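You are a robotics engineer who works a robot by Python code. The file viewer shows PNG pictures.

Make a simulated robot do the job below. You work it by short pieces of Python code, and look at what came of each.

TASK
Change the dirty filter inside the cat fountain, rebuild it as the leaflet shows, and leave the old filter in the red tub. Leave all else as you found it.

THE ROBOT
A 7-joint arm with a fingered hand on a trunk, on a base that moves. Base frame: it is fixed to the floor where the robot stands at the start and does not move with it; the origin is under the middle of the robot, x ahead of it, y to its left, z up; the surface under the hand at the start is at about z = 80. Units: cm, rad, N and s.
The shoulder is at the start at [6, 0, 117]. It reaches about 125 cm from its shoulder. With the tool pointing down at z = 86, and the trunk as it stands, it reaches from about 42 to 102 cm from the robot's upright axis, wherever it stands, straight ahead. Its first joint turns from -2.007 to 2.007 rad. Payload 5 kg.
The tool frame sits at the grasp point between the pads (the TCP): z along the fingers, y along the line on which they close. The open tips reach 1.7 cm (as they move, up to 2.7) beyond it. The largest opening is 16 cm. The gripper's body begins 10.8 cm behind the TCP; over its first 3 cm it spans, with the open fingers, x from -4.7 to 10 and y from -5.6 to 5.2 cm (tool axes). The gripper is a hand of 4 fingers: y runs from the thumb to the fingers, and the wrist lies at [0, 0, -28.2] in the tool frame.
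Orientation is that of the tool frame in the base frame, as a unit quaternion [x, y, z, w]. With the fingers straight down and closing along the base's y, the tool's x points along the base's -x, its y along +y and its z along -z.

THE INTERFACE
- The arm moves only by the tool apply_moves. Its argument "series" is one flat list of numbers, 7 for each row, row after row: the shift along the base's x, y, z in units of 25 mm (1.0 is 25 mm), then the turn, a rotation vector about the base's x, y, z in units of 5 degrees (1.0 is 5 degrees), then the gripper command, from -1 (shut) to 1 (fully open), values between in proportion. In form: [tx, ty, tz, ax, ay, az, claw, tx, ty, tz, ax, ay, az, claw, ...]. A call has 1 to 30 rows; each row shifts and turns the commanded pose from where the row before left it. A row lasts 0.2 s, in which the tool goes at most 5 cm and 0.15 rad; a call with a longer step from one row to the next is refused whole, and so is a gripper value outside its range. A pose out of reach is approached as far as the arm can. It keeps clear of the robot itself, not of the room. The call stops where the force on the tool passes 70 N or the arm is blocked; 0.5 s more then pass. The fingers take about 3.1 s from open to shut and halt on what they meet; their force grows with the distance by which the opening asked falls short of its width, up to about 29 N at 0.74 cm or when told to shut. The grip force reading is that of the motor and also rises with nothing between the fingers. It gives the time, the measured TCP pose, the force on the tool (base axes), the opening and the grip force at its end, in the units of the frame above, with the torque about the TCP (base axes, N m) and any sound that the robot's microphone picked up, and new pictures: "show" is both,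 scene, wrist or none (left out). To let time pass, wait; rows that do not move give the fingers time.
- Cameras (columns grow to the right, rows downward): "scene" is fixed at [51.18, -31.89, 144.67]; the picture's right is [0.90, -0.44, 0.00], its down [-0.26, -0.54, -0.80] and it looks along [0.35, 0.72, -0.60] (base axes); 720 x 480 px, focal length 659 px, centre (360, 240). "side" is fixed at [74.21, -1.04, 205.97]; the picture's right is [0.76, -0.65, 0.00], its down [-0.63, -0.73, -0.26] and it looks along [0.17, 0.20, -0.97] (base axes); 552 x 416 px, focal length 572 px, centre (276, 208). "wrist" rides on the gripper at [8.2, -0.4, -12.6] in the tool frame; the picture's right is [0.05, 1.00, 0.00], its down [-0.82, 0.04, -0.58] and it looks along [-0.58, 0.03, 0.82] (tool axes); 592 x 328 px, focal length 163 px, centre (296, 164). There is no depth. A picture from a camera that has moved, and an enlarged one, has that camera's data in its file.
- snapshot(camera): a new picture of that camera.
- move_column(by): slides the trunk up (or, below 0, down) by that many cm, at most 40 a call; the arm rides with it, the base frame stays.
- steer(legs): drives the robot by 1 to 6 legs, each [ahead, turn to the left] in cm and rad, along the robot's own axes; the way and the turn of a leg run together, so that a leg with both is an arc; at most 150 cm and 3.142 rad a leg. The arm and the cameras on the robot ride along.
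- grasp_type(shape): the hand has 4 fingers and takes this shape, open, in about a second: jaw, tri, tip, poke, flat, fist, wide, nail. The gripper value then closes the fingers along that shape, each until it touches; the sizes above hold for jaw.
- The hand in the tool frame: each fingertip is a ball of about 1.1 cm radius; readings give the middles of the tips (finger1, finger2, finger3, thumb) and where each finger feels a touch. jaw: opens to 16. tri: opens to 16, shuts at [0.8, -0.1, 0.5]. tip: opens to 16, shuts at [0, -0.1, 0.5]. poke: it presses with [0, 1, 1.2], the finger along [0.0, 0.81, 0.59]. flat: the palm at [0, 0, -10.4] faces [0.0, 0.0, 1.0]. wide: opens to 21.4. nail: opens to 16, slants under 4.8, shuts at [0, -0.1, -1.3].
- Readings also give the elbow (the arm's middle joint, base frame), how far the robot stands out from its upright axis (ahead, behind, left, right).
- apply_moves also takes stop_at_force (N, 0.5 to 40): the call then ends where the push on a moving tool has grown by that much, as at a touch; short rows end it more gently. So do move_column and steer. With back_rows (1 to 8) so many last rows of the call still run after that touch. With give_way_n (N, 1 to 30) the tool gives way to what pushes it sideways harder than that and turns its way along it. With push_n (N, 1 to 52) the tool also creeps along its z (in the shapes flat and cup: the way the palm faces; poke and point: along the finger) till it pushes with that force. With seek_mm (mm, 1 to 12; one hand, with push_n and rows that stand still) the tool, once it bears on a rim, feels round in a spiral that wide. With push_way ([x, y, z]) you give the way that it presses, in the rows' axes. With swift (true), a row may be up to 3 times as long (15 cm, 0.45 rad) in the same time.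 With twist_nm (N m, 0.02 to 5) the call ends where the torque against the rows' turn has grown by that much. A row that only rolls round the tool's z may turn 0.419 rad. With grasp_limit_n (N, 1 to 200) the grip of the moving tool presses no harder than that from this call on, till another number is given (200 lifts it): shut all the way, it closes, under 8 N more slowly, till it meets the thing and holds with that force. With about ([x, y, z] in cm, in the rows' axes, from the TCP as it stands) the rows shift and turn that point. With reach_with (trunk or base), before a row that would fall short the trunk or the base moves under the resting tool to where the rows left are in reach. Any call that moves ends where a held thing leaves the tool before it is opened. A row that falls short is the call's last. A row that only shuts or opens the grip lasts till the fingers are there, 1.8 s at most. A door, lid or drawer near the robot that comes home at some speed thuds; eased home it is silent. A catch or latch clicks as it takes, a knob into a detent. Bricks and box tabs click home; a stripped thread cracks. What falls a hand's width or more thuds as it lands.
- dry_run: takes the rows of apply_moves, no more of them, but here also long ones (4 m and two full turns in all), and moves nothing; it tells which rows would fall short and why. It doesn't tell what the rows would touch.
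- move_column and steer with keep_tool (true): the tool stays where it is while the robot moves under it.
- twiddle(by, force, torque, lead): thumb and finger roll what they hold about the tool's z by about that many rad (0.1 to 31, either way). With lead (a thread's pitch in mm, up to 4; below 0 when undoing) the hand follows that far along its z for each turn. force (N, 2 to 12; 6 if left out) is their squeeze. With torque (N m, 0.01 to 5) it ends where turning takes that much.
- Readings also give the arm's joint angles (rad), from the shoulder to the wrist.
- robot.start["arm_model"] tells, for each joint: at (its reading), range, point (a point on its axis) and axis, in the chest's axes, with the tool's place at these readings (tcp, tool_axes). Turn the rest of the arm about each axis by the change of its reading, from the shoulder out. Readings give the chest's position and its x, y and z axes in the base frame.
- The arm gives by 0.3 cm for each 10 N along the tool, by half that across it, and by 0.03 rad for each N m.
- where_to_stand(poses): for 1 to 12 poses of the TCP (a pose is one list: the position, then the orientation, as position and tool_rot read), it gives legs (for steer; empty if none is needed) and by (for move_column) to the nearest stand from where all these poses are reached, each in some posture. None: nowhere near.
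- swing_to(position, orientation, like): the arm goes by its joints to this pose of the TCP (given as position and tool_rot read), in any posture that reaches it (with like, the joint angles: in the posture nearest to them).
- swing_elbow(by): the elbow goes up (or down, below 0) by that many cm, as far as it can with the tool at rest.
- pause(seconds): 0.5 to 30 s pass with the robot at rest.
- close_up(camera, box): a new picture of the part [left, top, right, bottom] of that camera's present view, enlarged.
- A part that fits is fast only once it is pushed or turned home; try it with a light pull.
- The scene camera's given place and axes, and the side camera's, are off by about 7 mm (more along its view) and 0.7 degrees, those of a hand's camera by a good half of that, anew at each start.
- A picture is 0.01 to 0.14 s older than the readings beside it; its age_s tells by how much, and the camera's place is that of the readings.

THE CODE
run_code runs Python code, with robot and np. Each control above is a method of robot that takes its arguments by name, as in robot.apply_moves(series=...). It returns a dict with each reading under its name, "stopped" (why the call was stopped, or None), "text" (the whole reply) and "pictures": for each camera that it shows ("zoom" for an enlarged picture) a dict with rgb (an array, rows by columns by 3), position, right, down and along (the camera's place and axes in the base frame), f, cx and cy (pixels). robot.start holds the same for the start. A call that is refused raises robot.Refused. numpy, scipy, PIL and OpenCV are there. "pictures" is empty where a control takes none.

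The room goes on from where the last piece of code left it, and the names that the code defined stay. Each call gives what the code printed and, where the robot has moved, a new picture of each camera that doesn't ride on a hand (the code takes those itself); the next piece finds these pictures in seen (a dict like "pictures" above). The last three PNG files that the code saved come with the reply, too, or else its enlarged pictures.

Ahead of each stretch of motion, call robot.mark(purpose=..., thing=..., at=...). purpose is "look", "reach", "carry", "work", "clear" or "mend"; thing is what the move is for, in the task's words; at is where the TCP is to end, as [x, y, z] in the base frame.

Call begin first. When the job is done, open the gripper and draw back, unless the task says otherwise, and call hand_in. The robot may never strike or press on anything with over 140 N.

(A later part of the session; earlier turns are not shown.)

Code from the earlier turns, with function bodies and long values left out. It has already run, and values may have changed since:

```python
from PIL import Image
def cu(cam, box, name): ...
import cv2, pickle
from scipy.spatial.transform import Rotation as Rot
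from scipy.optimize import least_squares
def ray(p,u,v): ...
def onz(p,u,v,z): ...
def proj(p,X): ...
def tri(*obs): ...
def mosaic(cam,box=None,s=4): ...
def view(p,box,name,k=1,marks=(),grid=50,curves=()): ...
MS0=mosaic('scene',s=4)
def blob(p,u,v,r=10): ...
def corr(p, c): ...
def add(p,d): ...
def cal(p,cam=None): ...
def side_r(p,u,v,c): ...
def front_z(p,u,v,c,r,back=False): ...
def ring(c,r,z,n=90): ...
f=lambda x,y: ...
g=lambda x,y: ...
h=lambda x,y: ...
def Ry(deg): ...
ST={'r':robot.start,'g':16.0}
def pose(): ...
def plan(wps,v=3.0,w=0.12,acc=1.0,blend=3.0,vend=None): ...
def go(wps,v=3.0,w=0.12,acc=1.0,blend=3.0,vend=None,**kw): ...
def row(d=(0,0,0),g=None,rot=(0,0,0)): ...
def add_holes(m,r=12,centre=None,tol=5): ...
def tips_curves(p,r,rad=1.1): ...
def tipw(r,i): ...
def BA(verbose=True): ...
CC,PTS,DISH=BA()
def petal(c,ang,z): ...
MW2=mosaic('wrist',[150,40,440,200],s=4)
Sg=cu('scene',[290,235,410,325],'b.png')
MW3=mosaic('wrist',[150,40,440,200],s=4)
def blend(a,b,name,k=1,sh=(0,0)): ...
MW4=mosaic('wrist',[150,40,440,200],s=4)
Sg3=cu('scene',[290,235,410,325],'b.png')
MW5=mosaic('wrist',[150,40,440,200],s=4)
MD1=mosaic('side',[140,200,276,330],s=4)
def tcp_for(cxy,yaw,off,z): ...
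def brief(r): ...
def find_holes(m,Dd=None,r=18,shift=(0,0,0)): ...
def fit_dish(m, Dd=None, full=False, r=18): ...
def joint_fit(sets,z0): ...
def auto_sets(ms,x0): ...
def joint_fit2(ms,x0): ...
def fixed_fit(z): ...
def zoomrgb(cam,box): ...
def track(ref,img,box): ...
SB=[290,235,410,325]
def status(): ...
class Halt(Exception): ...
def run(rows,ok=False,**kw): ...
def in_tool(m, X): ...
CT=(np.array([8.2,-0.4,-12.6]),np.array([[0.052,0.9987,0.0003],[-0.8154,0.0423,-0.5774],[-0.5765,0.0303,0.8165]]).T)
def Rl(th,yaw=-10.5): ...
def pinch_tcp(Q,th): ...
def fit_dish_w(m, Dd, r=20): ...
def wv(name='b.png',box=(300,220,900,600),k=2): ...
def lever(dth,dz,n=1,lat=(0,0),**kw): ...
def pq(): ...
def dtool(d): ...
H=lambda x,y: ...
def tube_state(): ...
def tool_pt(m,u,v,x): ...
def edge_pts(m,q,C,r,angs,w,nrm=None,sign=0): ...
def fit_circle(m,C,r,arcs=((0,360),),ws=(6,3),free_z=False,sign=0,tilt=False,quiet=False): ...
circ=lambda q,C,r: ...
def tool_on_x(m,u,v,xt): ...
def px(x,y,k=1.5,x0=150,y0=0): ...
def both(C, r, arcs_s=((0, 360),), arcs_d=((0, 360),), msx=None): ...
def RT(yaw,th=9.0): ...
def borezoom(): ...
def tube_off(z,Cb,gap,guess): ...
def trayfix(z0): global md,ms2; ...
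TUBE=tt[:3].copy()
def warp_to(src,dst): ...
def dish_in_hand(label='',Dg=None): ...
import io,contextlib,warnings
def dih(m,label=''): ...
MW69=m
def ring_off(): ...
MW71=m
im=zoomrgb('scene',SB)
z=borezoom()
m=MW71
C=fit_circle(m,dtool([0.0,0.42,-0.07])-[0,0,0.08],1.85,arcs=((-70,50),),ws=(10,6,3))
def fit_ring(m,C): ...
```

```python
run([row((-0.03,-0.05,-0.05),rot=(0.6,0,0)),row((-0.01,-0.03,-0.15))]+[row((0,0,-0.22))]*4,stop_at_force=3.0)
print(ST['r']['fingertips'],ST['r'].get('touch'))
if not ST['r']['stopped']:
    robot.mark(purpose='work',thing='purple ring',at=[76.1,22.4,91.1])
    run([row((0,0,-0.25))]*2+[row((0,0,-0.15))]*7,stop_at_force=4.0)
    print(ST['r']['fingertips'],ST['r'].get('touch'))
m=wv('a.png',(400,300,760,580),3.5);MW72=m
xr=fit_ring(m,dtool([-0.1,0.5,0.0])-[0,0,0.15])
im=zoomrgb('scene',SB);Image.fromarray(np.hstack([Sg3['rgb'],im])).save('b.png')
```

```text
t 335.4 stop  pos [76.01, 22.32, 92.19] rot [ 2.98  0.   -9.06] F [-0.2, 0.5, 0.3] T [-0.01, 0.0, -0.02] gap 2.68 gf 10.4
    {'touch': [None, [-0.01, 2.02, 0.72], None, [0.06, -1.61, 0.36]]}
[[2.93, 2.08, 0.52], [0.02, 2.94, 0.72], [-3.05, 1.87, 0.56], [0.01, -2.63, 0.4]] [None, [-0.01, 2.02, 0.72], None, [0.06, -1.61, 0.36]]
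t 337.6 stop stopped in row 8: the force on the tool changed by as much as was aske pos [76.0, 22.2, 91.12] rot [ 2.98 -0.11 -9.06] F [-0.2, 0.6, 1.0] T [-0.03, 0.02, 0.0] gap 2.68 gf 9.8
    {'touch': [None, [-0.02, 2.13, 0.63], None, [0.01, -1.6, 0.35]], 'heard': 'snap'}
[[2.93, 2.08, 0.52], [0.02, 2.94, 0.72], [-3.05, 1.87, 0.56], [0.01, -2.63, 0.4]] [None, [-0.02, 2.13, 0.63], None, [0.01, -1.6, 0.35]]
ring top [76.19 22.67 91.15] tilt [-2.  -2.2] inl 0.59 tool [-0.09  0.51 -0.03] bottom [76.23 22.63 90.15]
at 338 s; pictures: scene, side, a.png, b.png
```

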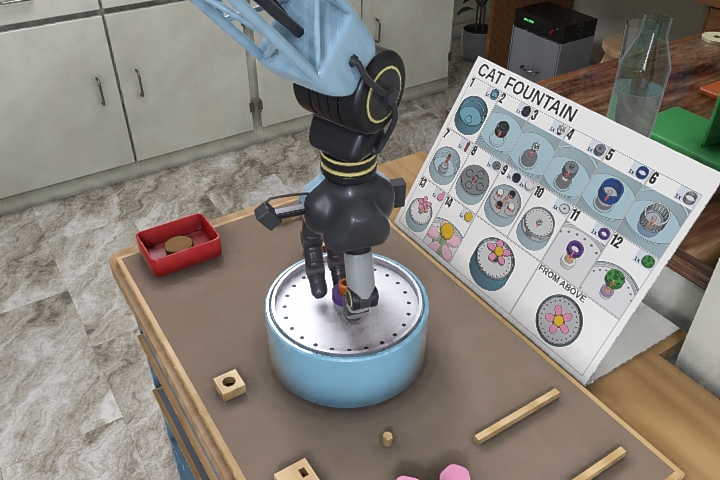

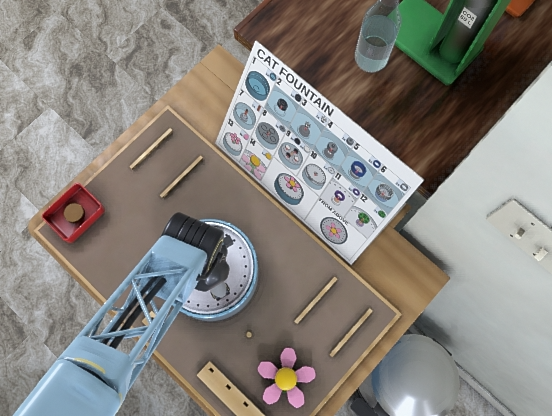

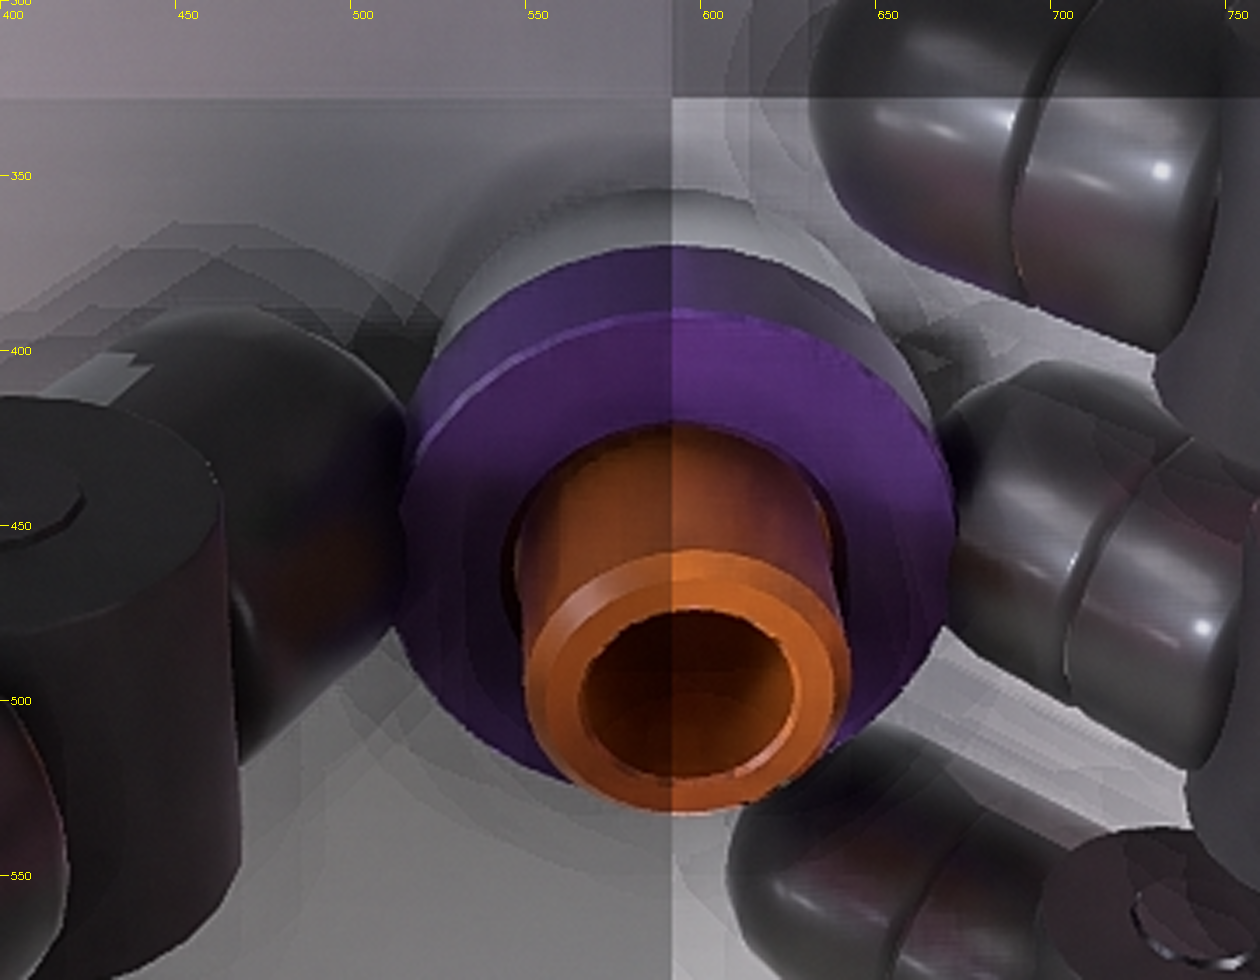

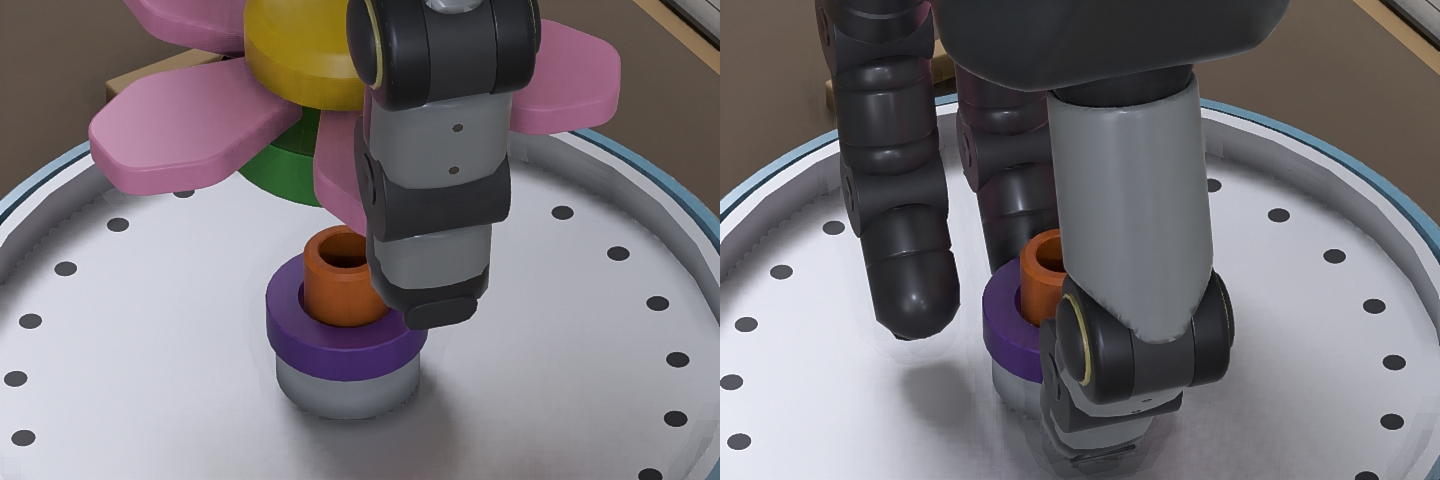

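```python
a=robot.close_up(camera='side',box=[240,340,332,416])['pictures']['zoom'];a['cam']='side';FD=a
Image.fromarray(a['rgb']).resize((1104,832),Image.BICUBIC).save('a.png')
s0=MS0['rgb'][880:1380,1130:1680];s1=cv2.resize(Sg3['rgb'],None,fx=1.04,fy=1.04)[:500,:]
Image.fromarray(cv2.resize(s0,None,fx=2.2,fy=2.2,interpolation=cv2.INTER_CUBIC)).save('b.png')
Image.fromarray(np.vstack([MW2['rgb'],MW5['rgb']])).save('c.png')
```

```text
at 338 s; pictures: a.png, b.png, c.png
```

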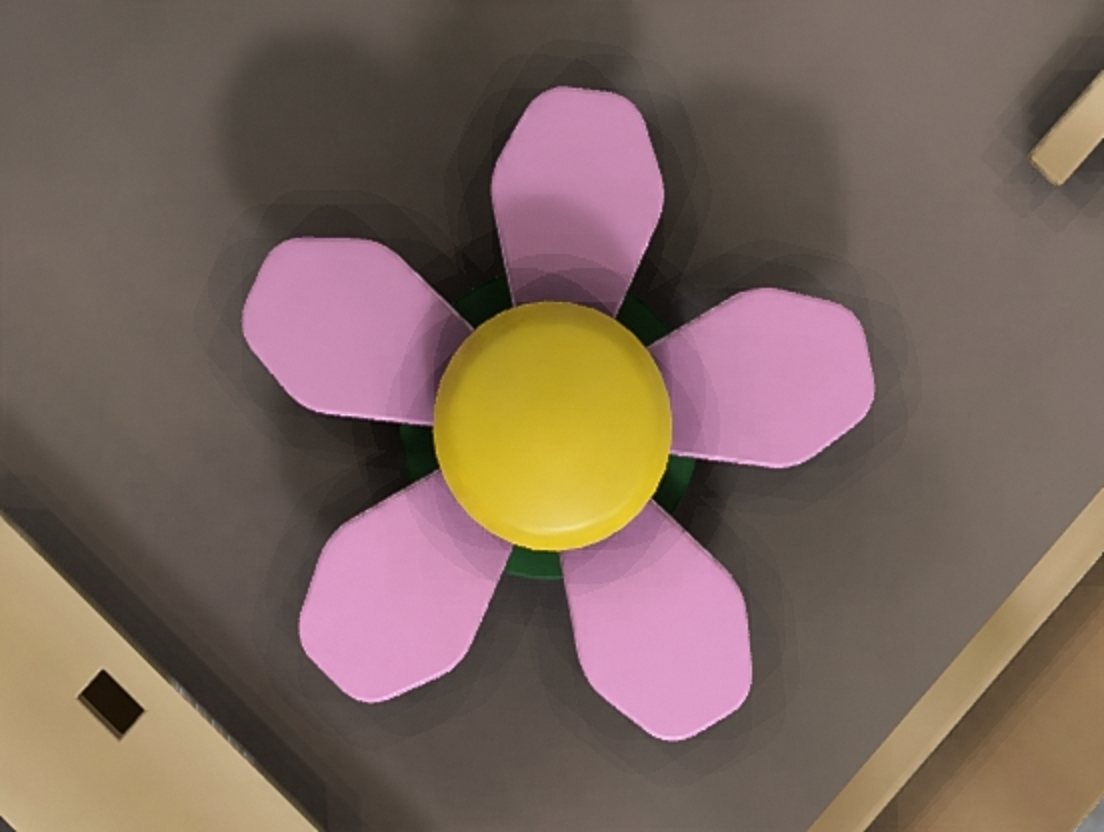

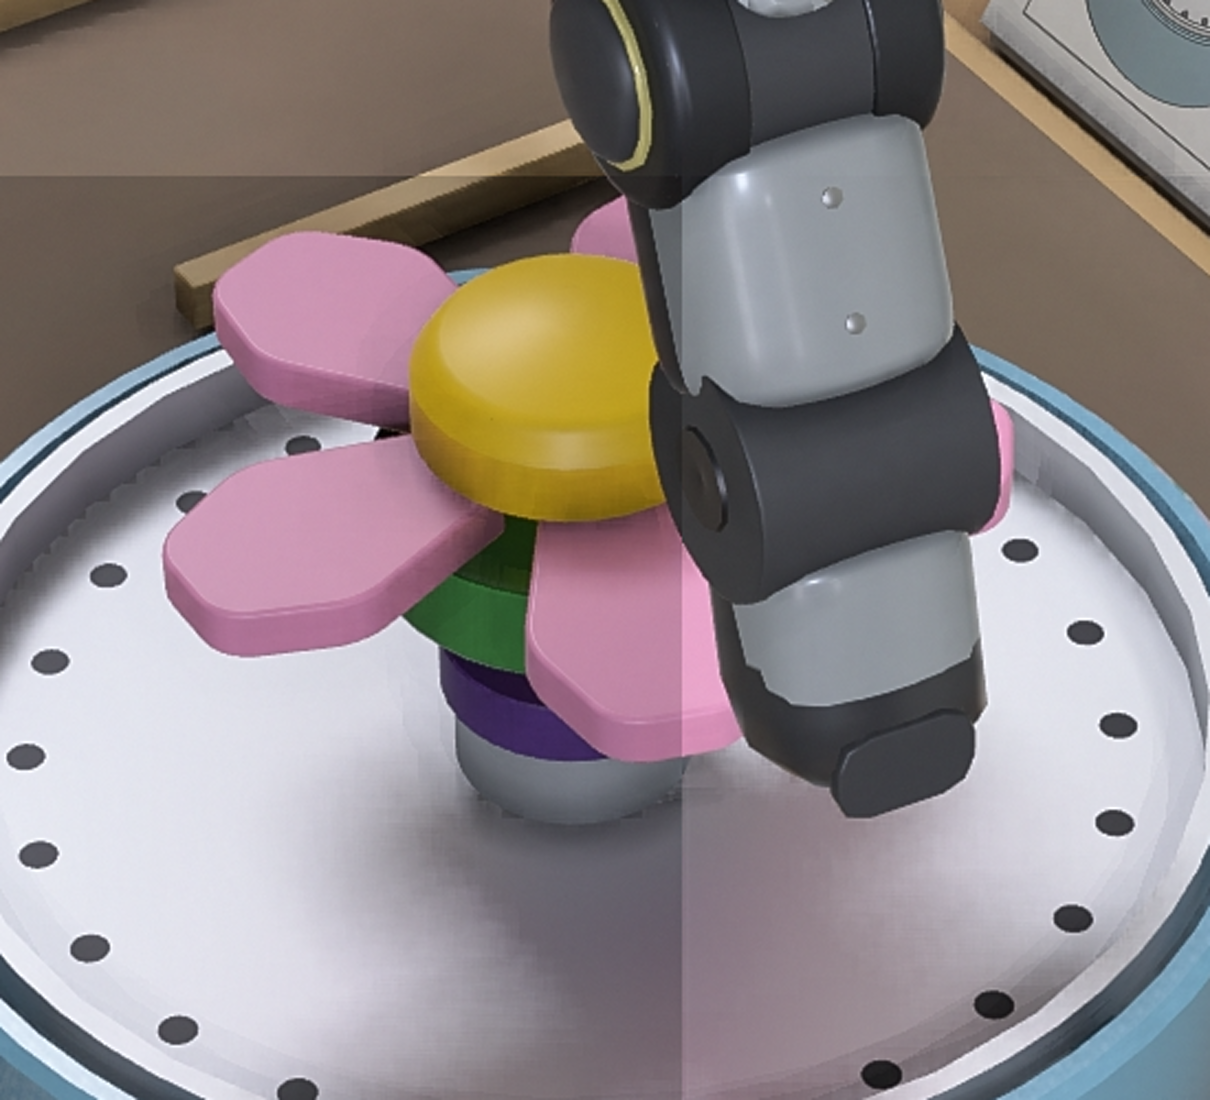

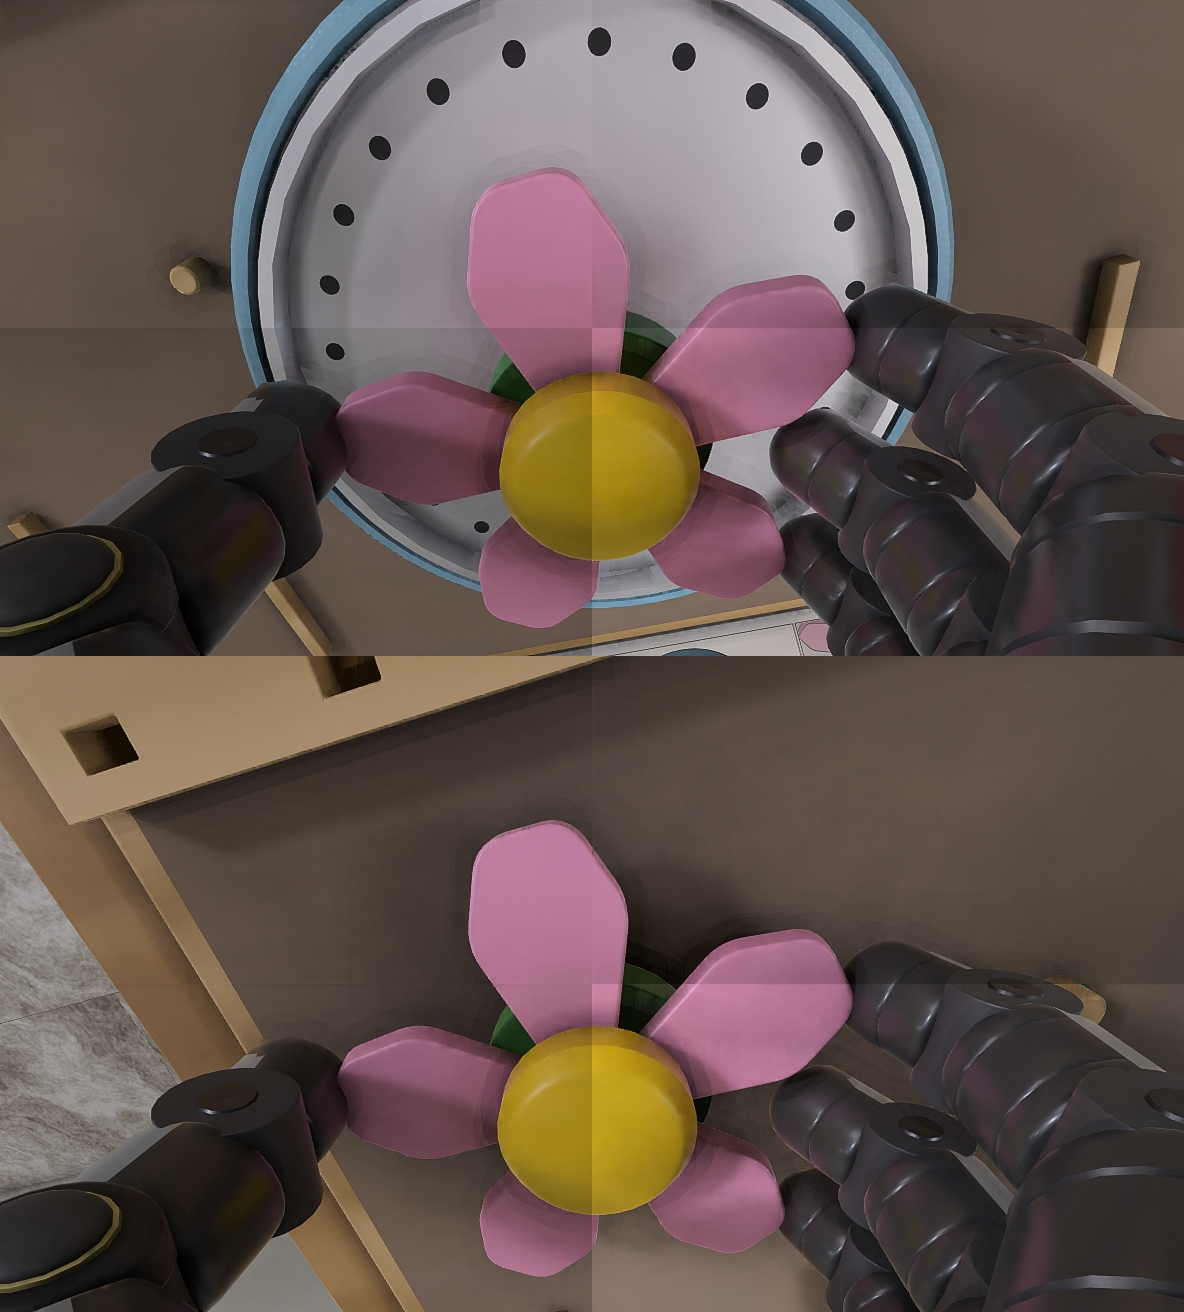

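```python
p,R=pose()
robot.mark(purpose='clear',thing='purple ring',at=[float(p[0]),float(p[1]),96.0])
run([row(g=4.0),row((0,0.05,0.1),g=4.8)],ok=True)
robot.mark(purpose='reach',thing='flower',at=[73.99,-4.71,84.26])
go([([76.05,22.45,96.5],-9.5,7.0),([74.2,-2.0,96.0],-10.5,13.0),([73.99,-4.71,92.0],-10.5,13.0),([73.99,-4.71,86.6],-10.5,12.6)],v=3.5,blend=3.0,vend=0.7)
print(ST['r']['fingertips'])
m=wv('a.png',(200,100,1050,650),1.6);MW73=m
def cap_tool(m,zt,xy=(0,0.45)):
    Rc=np.array([m['right'],m['down'],m['along']]).T
    X=m['position']+Rc@(CT[1].T@(np.array([xy[0],xy[1],zt])-CT[0]))
    return fit_circle(m,X,2.18,arcs=((-75,55),),ws=(12,6,3))
cap_tool(MW2,-0.75);cap_tool(MW5,-0.75)
dz=m['position'][2]-MW5['position'][2];print(dz)
cap_tool(m,-0.75+dz)
```

```text
t 339.2 stop  pos [76.15, 22.35, 91.35] rot [ 2.98 -0.11 -9.06] F [0.0, 0.6, -0.4] T [0.01, 0.0, 0.0] gap 4.81 gf 0.0
t 342.9 stop  pos [73.89, -4.44, 86.48] rot [  0.11  -0.11 -10.67] F [0.3, 0.3, 0.5] T [0.0, -0.03, 0.0] gap 11.94 gf 0.1
[[3.06, 7.4, 0.71], [-0.1, 7.35, 0.66], [-3.05, 7.34, 0.7], [0.01, -7.47, 0.45]]
   circle [76.44 22.68 95.71] inl 0.55  ('tool', array([-0.16,  0.63, -0.75]))
   circle [74.33 -4.33 85.01] inl 0.75  ('tool', array([-0.11,  0.62, -0.75]))
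2.0700000000000074
   circle [74.14 -4.23 85.06] inl 0.73  ('tool', array([-0.2 ,  0.34,  1.32]))
at 343 s; pictures: scene, side, a.png
```

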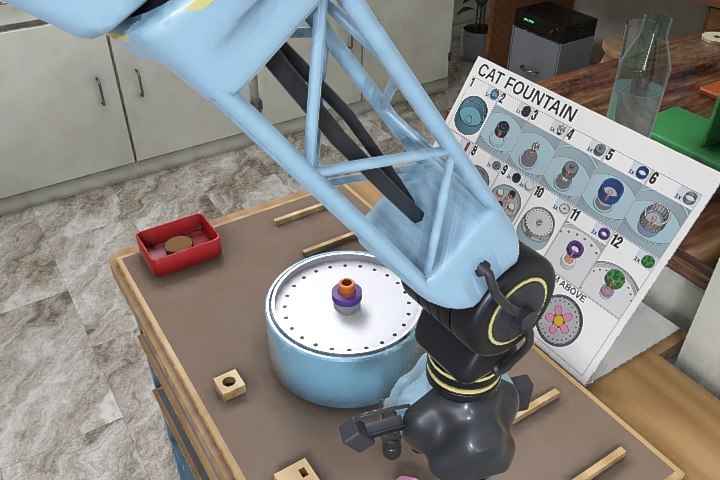

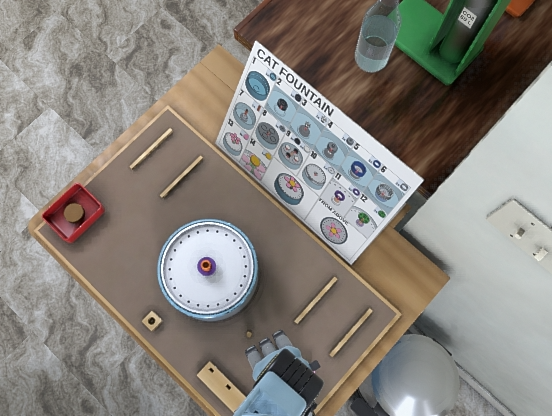

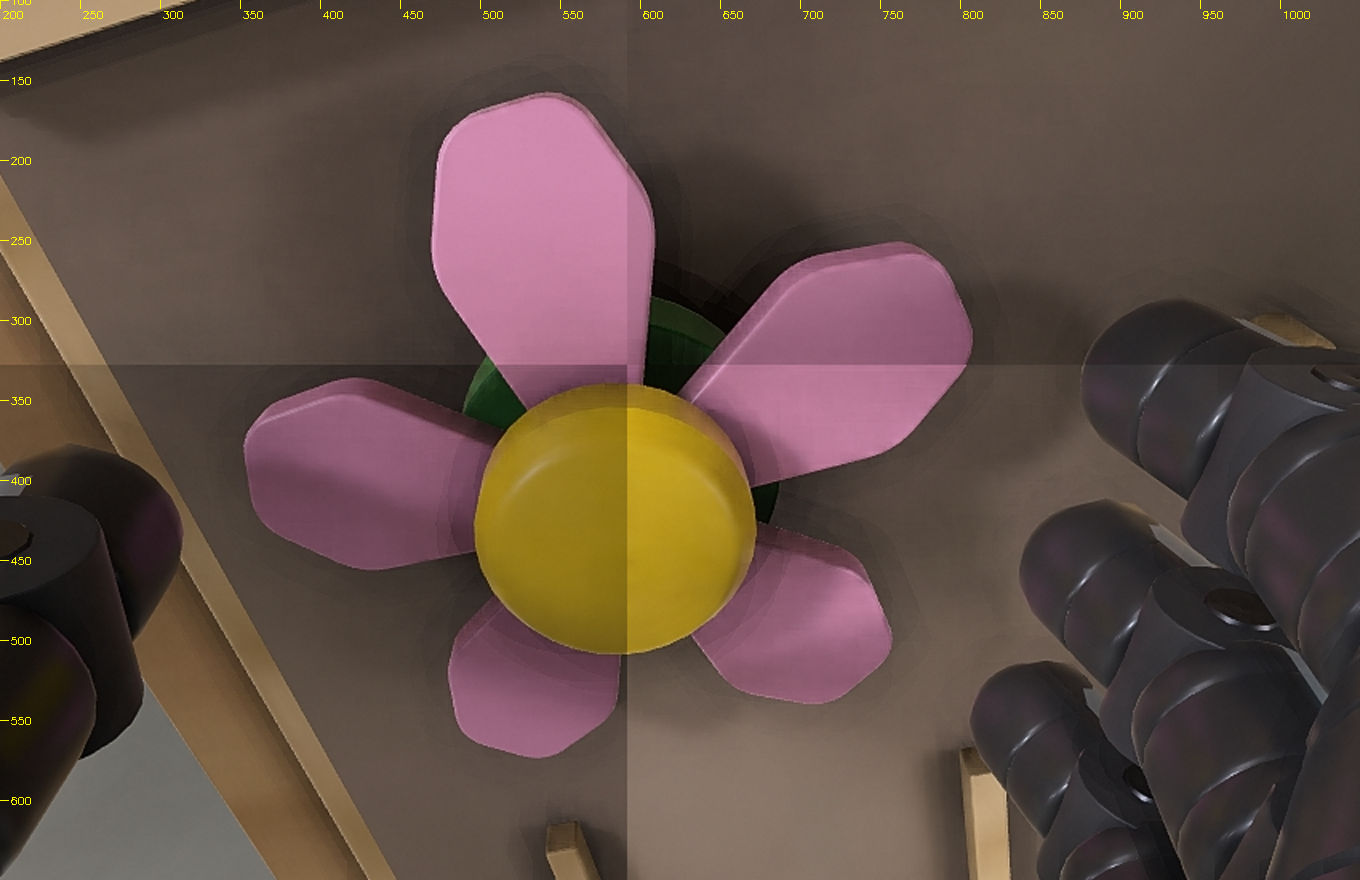

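```python
t=dtool([-0.09,-0.28,2.12])
go([(t,None,11.6)],v=0.9)
print(ST['r']['fingertips'],ST['r'].get('touch'))
m=wv('a.png',(200,100,1050,650),1.6);MW74=m
def pink(m):
    a=m['rgb'].astype(int);return ((a[...,0]>a[...,1]*1.25)&(a[...,2]>a[...,1]*1.1)&(a[...,0]>70)).astype(np.uint8)
def overlay(m,refm,name,box=(300,140,900,650),k=2):
    im=cv2.resize(m['rgb'][box[1]:box[3],box[0]:box[2]],None,fx=k,fy=k,interpolation=cv2.INTER_CUBIC)
    e=cv2.Canny(cv2.resize(cv2.GaussianBlur(refm['rgb'],(3,3),0)[box[1]:box[3],box[0]:box[2]],None,fx=k,fy=k,interpolation=cv2.INTER_CUBIC),40,80)
    im[e>0]=(0,255,255);Image.fromarray(im).save(name)
overlay(m,MW5,'a.png');cap_tool(m,-0.75)
```

```text
t 344.3 stop  pos [74.05, -4.96, 84.25] rot [  0.11  -0.11 -10.67] F [0.0, 0.7, 0.5] T [0.01, 0.0, -0.03] gap 12.04 gf 0.0
[[2.94, 6.92, 0.53], [0.0, 7.14, 0.63], [-2.99, 7.15, 0.63], [-0.05, -7.29, 0.41]] None
   circle [74.24 -4.34 84.95] inl 0.73  ('tool', array([-0.19,  0.8 , -0.75]))
at 344 s; pictures: scene, side, a.png
```

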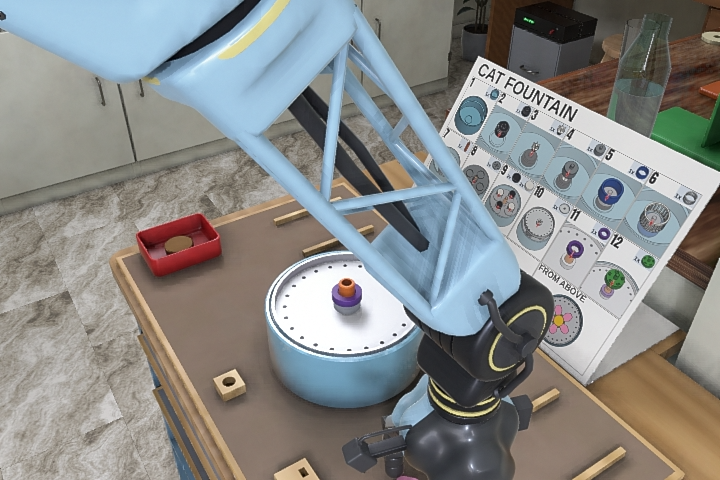

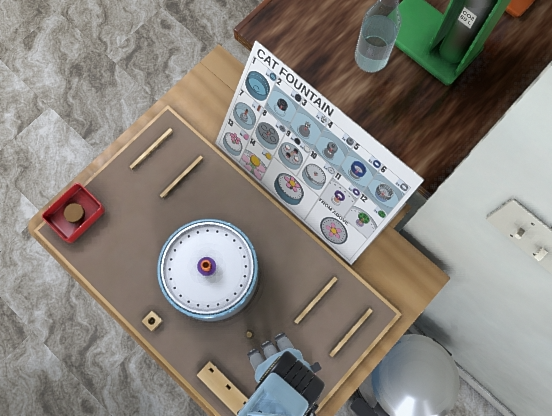

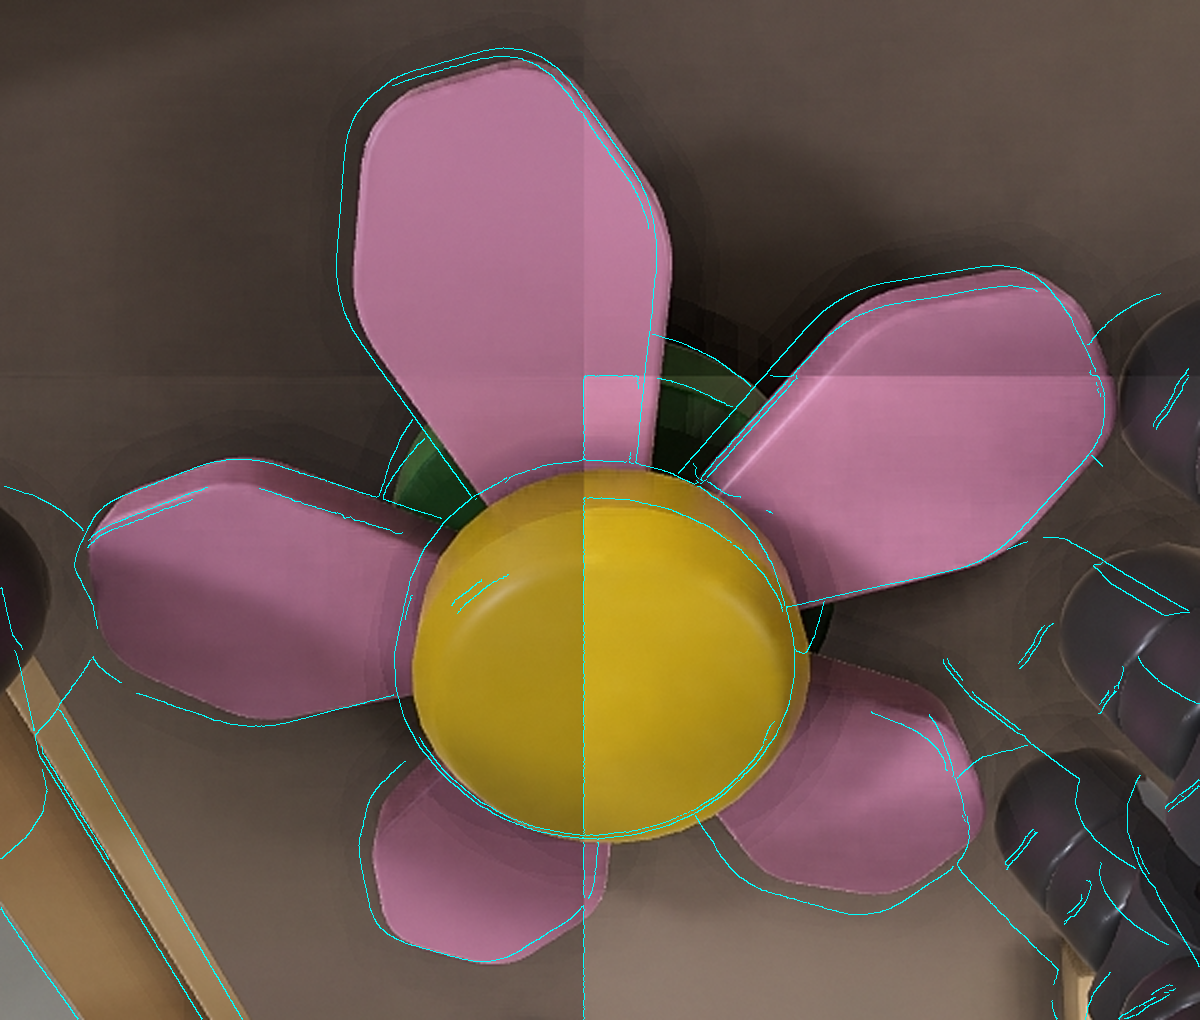

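```python
def plane_view(m,c,z,half=7.0,ppc=60,cam=None):
    q=cal(m,cam) if cam else cal(m);n=int(2*half*ppc);g=(np.arange(n)+.5)/ppc-half
    X,Y=np.meshgrid(g,-g);P=np.c_[X.ravel()+c[0],Y.ravel()+c[1],np.full(n*n,z)];U=proj(q,P)
    return cv2.remap(m['rgb'],(U[:,0]-.5).reshape(n,n).astype(np.float32),(U[:,1]-.5).reshape(n,n).astype(np.float32),cv2.INTER_CUBIC)
def petal_stats(m,c,z,label):
    im=plane_view(m,c,z);a=im.astype(int);pk=((a[...,0]>a[...,1]*1.22)&(a[...,2]>a[...,1]*1.08)&(a[...,0]>60)).astype(np.uint8)
    n=len(im);g=(np.arange(n)+.5)/60-7;X,Y=np.meshgrid(g,-g);r=np.hypot(X,Y);th=np.degrees(np.arctan2(Y,X));out=[]
    for d0 in (-100.5,-28.5,43.5,115.5,187.5):
        dd=(th-d0+180)%360-180;k=(pk>0)&(abs(dd)<34)&(r>3.2)&(r<6.6)
        out.append((round(float(dd[k].mean()),1),round(float(np.percentile(r[k],99.5)),2),round(k.sum()/3600,2)))
    print(label,out);return im
cF=fit_circle(FD,[74.05,-4.35,85.0],2.18,ws=(10,6,3))
i1=petal_stats(FD,cF,84.05,'side now')
cD=fit_circle(MD1,[74.05,-4.35,85.0],2.18,ws=(10,6,3))
c73=cap_tool(MW73,-0.75+2.07);i2=petal_stats(MW73,c73,c73[2]-0.9,'wrist now')
c5=cap_tool(MW5,-0.75);i3=petal_stats(MW5,c5,c5[2]-0.9,'MW5')
c2=cap_tool(MW2,-0.75);i4=petal_stats(MW2,c2,c2[2]-0.9,'MW2')
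c4=cap_tool(MW4,-0.75);petal_stats(MW4,c4,c4[2]-0.9,'MW4')
c3=cap_tool(MW3,-0.75);petal_stats(MW3,c3,c3[2]-0.9,'MW3')
c74=cap_tool(MW74,-0.75,(0,0.8));i5=petal_stats(MW74,c74,c74[2]-0.9,'MW74')
Image.fromarray(cv2.resize(np.vstack([np.hstack([i1,i5]),np.hstack([i3,i4])]),None,fx=0.75,fy=0.75)).save('a.png')
```

```text
circle [74.21 -4.27 85.  ] inl 0.98  
side now [(-0.9, 6.03, np.float64(8.13)), (-0.3, 6.01, np.float64(8.13)), (-0.6, 6.05, np.float64(8.15)), (-0.2, 6.06, np.float64(8.2)), (-0.8, 6.05, np.float64(8.24))]
   circle [74.03 -4.33 85.  ] inl 0.2  
   circle [74.14 -4.23 85.06] inl 0.73  ('tool', array([-0.2 ,  0.34,  1.32]))
wrist now [(-5.1, 5.78, np.float64(7.63)), (-2.3, 5.55, np.float64(6.53)), (2.3, 5.6, np.float64(6.78)), (3.5, 5.9, np.float64(7.93)), (-1.2, 6.04, np.float64(7.74))]
   circle [74.33 -4.33 85.01] inl 0.75  ('tool', array([-0.11,  0.62, -0.75]))
MW5 [(-4.7, 5.74, np.float64(7.82)), (-3.0, 5.46, np.float64(6.31)), (1.0, 5.8, np.float64(7.6)), (3.6, 6.51, np.float64(8.69)), (-1.3, 6.16, np.float64(8.04))]
   circle [76.44 22.68 95.71] inl 0.55  ('tool', array([-0.16,  0.63, -0.75]))
MW2 [(-4.8, 5.78, np.float64(7.82)), (-2.5, 5.72, np.float64(7.18)), (1.5, 5.88, np.float64(8.17)), (2.3, 6.54, np.float64(9.08)), (-1.2, 6.17, np.float64(8.25))]
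   circle [76.14 22.72 99.43] inl 0.52  ('tool', array([ 0.03,  0.61, -0.75]))
MW4 [(-3.3, 5.68, np.float64(7.59)), (-2.6, 5.49, np.float64(6.38)), (-0.7, 5.92, np.float64(7.82)), (2.5, 5.82, np.float64(8.1)), (-1.7, 6.02, np.float64(7.77))]
   circle [76.31 22.81 96.27] inl 0.68  ('tool', array([ 0.02,  0.62, -0.75]))
MW3 [(-3.3, 5.83, np.float64(7.73)), (-2.7, 5.49, np.float64(6.38)), (0.2, 5.92, np.float64(8.12)), (1.4, 6.53, np.float64(8.58)), (-1.3, 6.03, np.float64(7.7))]
   circle [74.24 -4.34 84.95] inl 0.73  ('tool', array([-0.19,  0.8 , -0.75]))
MW74 [(-6.9, 5.82, np.float64(7.85)), (-3.4, 5.46, np.float64(6.3)), (3.8, 6.54, np.float64(6.84)), (4.5, 6.45, np.float64(8.48)), (-1.1, 6.16, np.float64(8.01))]
at 344 s; pictures: a.png
```

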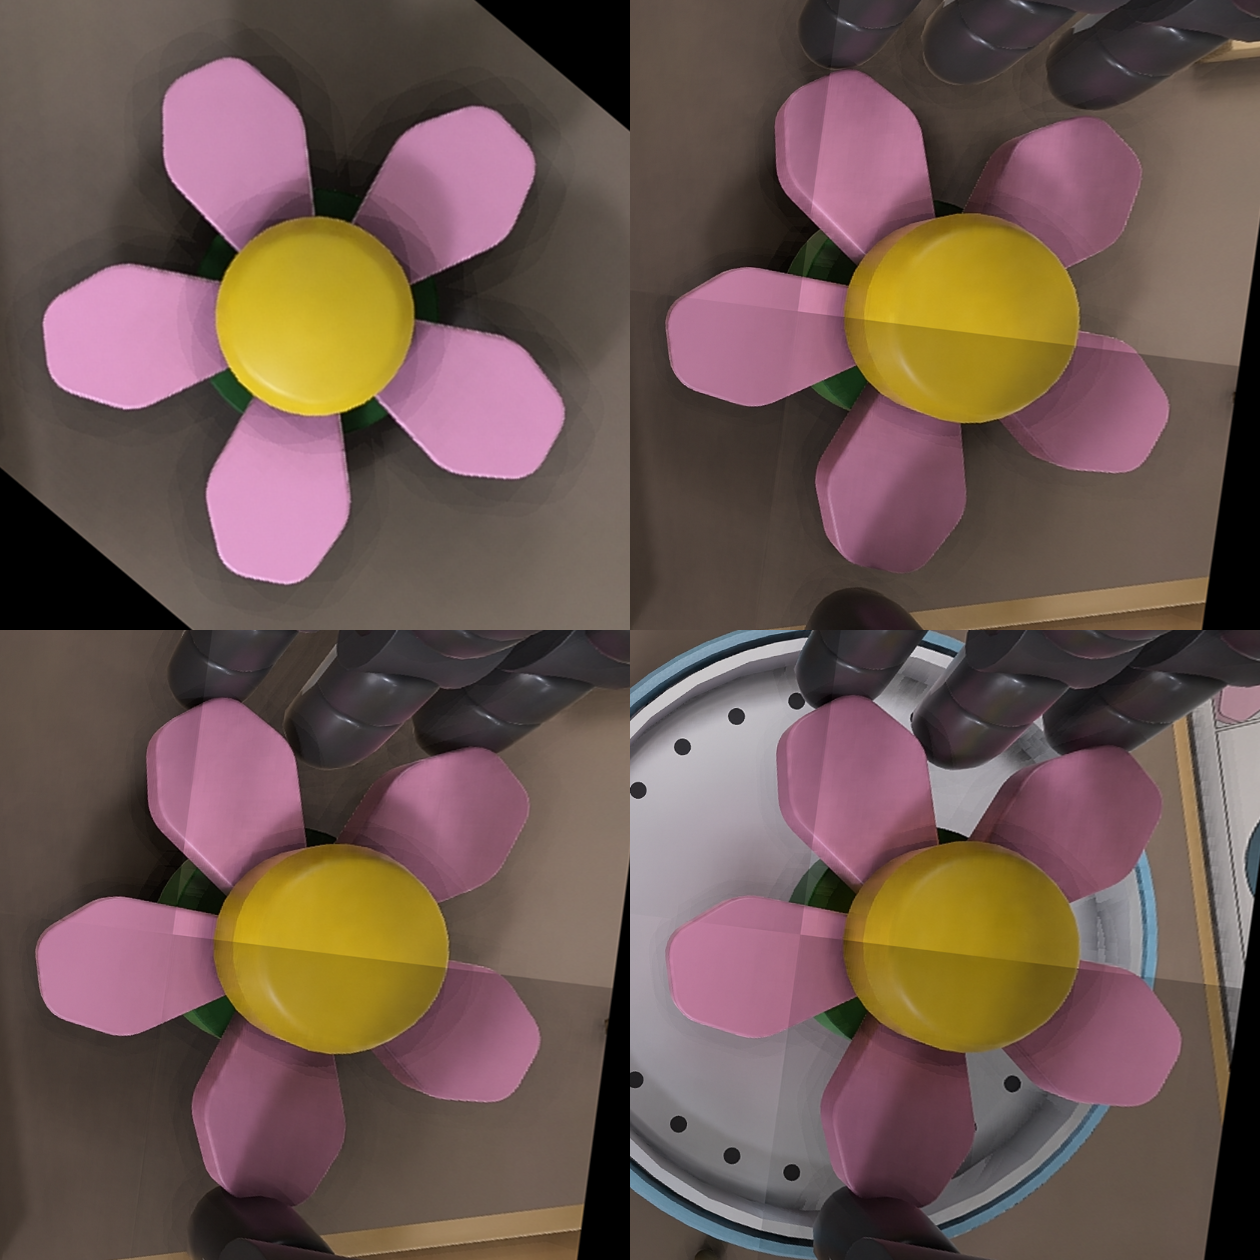

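```python
def overlay2(m,refm,name,sh=(0,0),box=(300,140,900,650),k=2):
    im=cv2.resize(m['rgb'][box[1]:box[3],box[0]:box[2]],None,fx=k,fy=k,interpolation=cv2.INTER_CUBIC)
    r_=cv2.warpAffine(refm['rgb'],np.array([[1,0,sh[0]],[0,1,sh[1]]],float),refm['rgb'].shape[1::-1])
    e=cv2.Canny(cv2.resize(cv2.GaussianBlur(r_,(3,3),0)[box[1]:box[3],box[0]:box[2]],None,fx=k,fy=k,interpolation=cv2.INTER_CUBIC),30,60)
    im[e>0]=(0,255,255);Image.fromarray(im).save(name)
def capc(m):
    a=m['rgb'].astype(int);y=((a[...,0]>a[...,2]*2.2)&(a[...,1]>a[...,2]*1.8)&(a[...,0]>70))[340:600,450:750];ys,xs=np.nonzero(y);return np.array([xs.mean()+450,ys.mean()+340]),np.sqrt(len(xs)/np.pi)
for n_ in ('MW2','MW3','MW4','MW5','MW74'): print(n_,*capc(globals()[n_]))
overlay2(MW5,MW2,'a.png',capc(MW5)[0]-capc(MW2)[0]);overlay2(MW74,MW2,'b.png',capc(MW74)[0]-capc(MW2)[0])
Image.fromarray(np.hstack([Sg['rgb'],Sg3['rgb']])).save('c.png')
```

```text
MW2 [597.53182638 466.44820413] 95.81925880054207
MW3 [596.00472335 461.88525463] 94.67296221817071
MW4 [596.30942956 461.81473104] 94.90131674367944
MW5 [595.1563298  465.18309022] 95.39142894587555
MW74 [603.55675771 468.13124229] 95.03706129960595
at 344 s; pictures: a.png, b.png, c.png
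```

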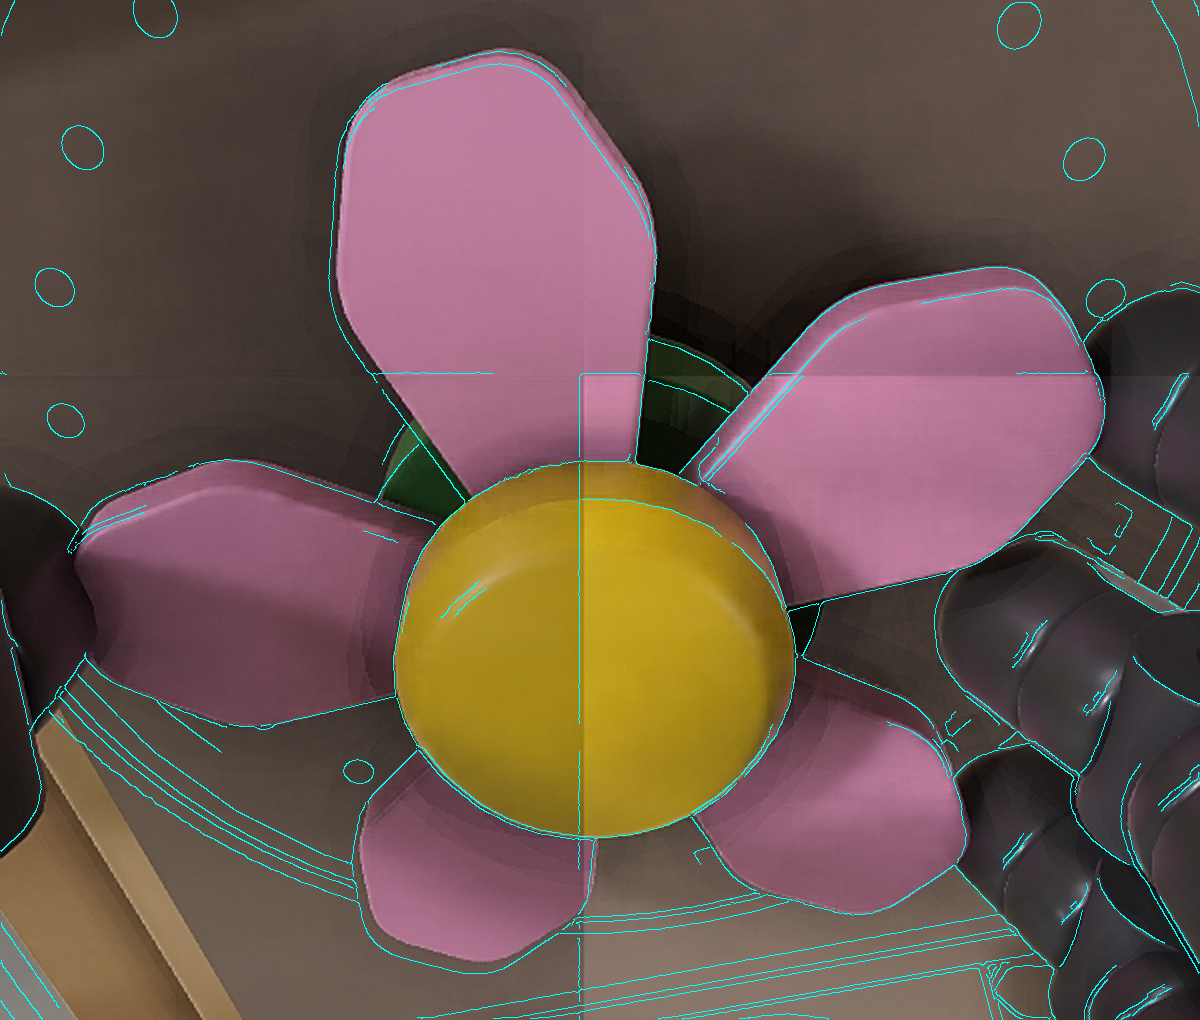

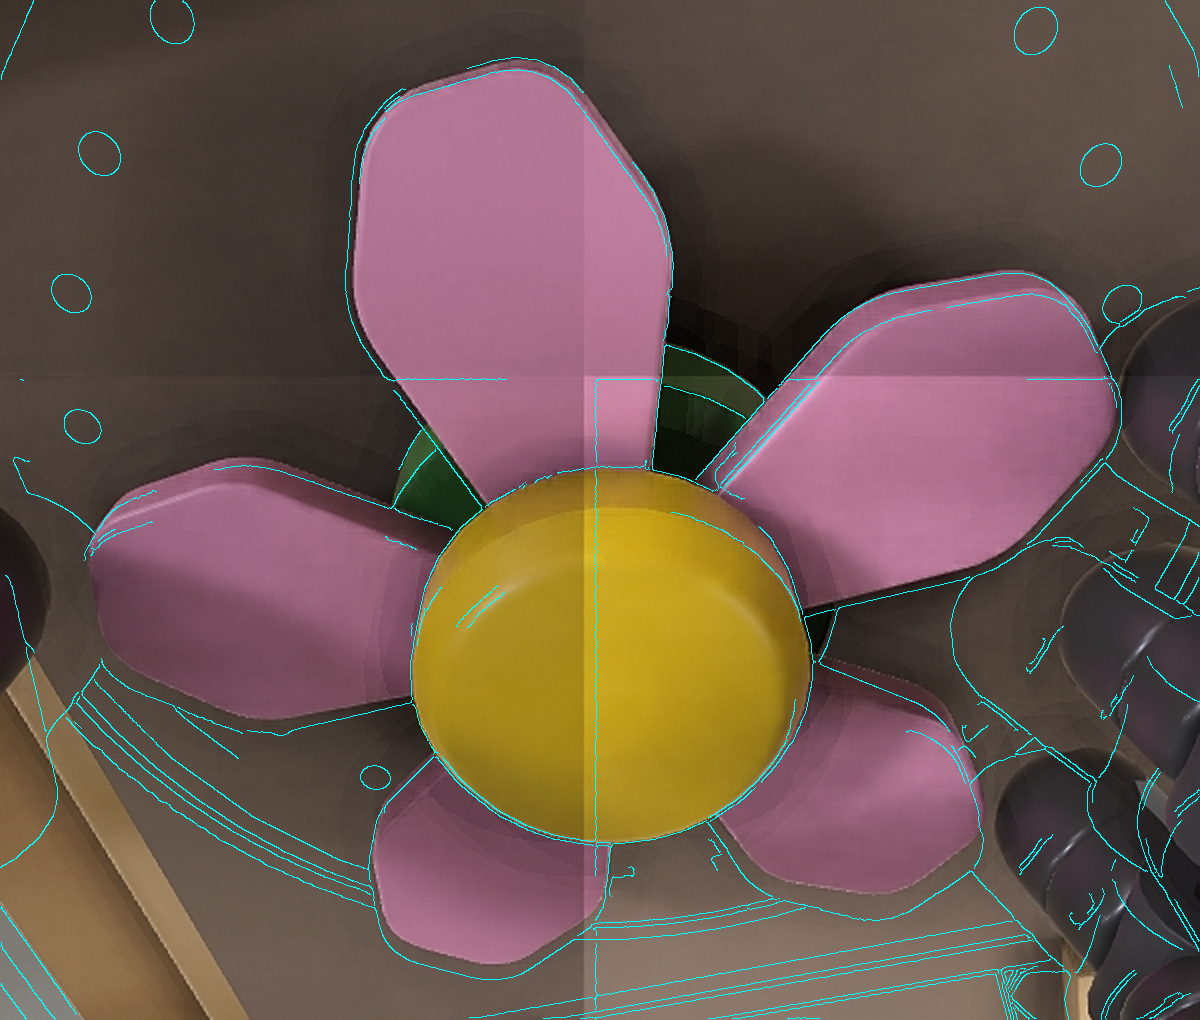

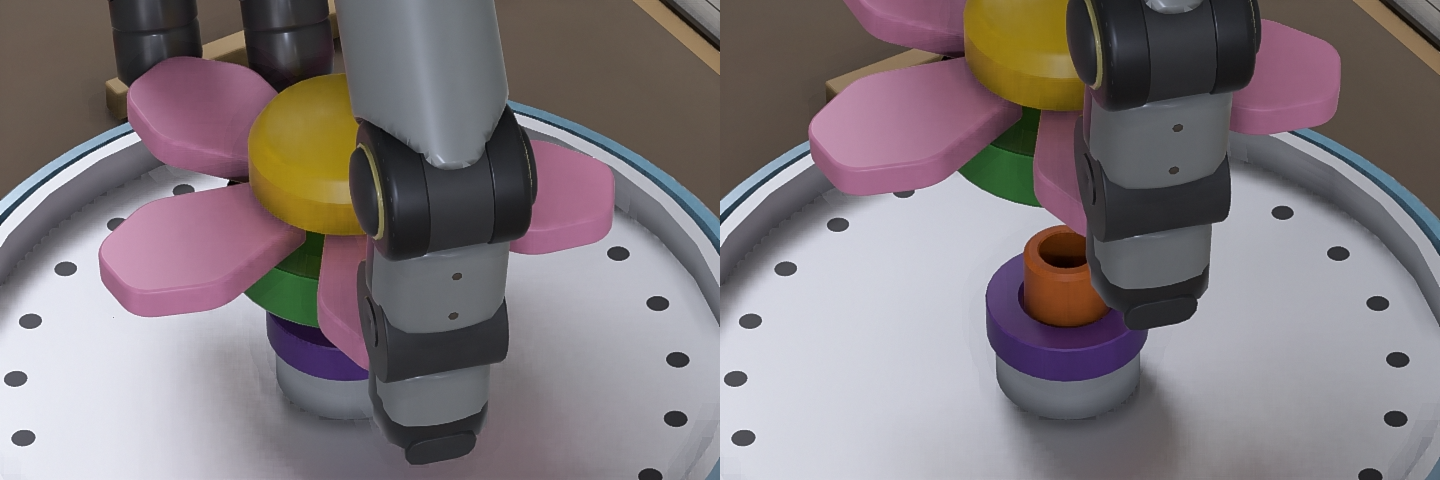

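```python
p,R=pose();d=R.apply([-0.05,0.17,0.05])
run([row(d*0.6,g=11.2),row(d*0.4,g=10.6),row(g=9.8),row(g=9.8),row(g=9.8),row(g=9.8)],ok=True,grasp_limit_n=10)
print(ST['r']['fingertips'],ST['r'].get('touch'))
m=wv('a.png',(200,100,1050,650),1.6);MW75=m
print(capc(m));overlay2(m,MW5,'a.png')
```

```text
t 351.2 stop  pos [74.15, -4.82, 84.4] rot [  0.11  -0.11 -10.67] F [-1.4, -1.0, 3.5] T [-0.02, 0.02, 0.0] gap 10.47 gf 9.3
    {'mean force': [-0.67, -0.54, 2.86], 'touch': [[2.89, 5.63, 0.58], None, [-3.01, 5.61, 0.64], [0.01, -5.42, 0.36]]}
[[2.95, 6.45, 0.63], [-0.02, 6.11, 0.68], [-3.02, 6.36, 0.62], [-0.02, -6.47, 0.41]] [[2.89, 5.63, 0.58], None, [-3.01, 5.61, 0.64], [0.01, -5.42, 0.36]]
(array([597.19890349, 461.08013813]), np.float64(94.55689500515811))
at 353 s; pictures: scene, side, a.png
```

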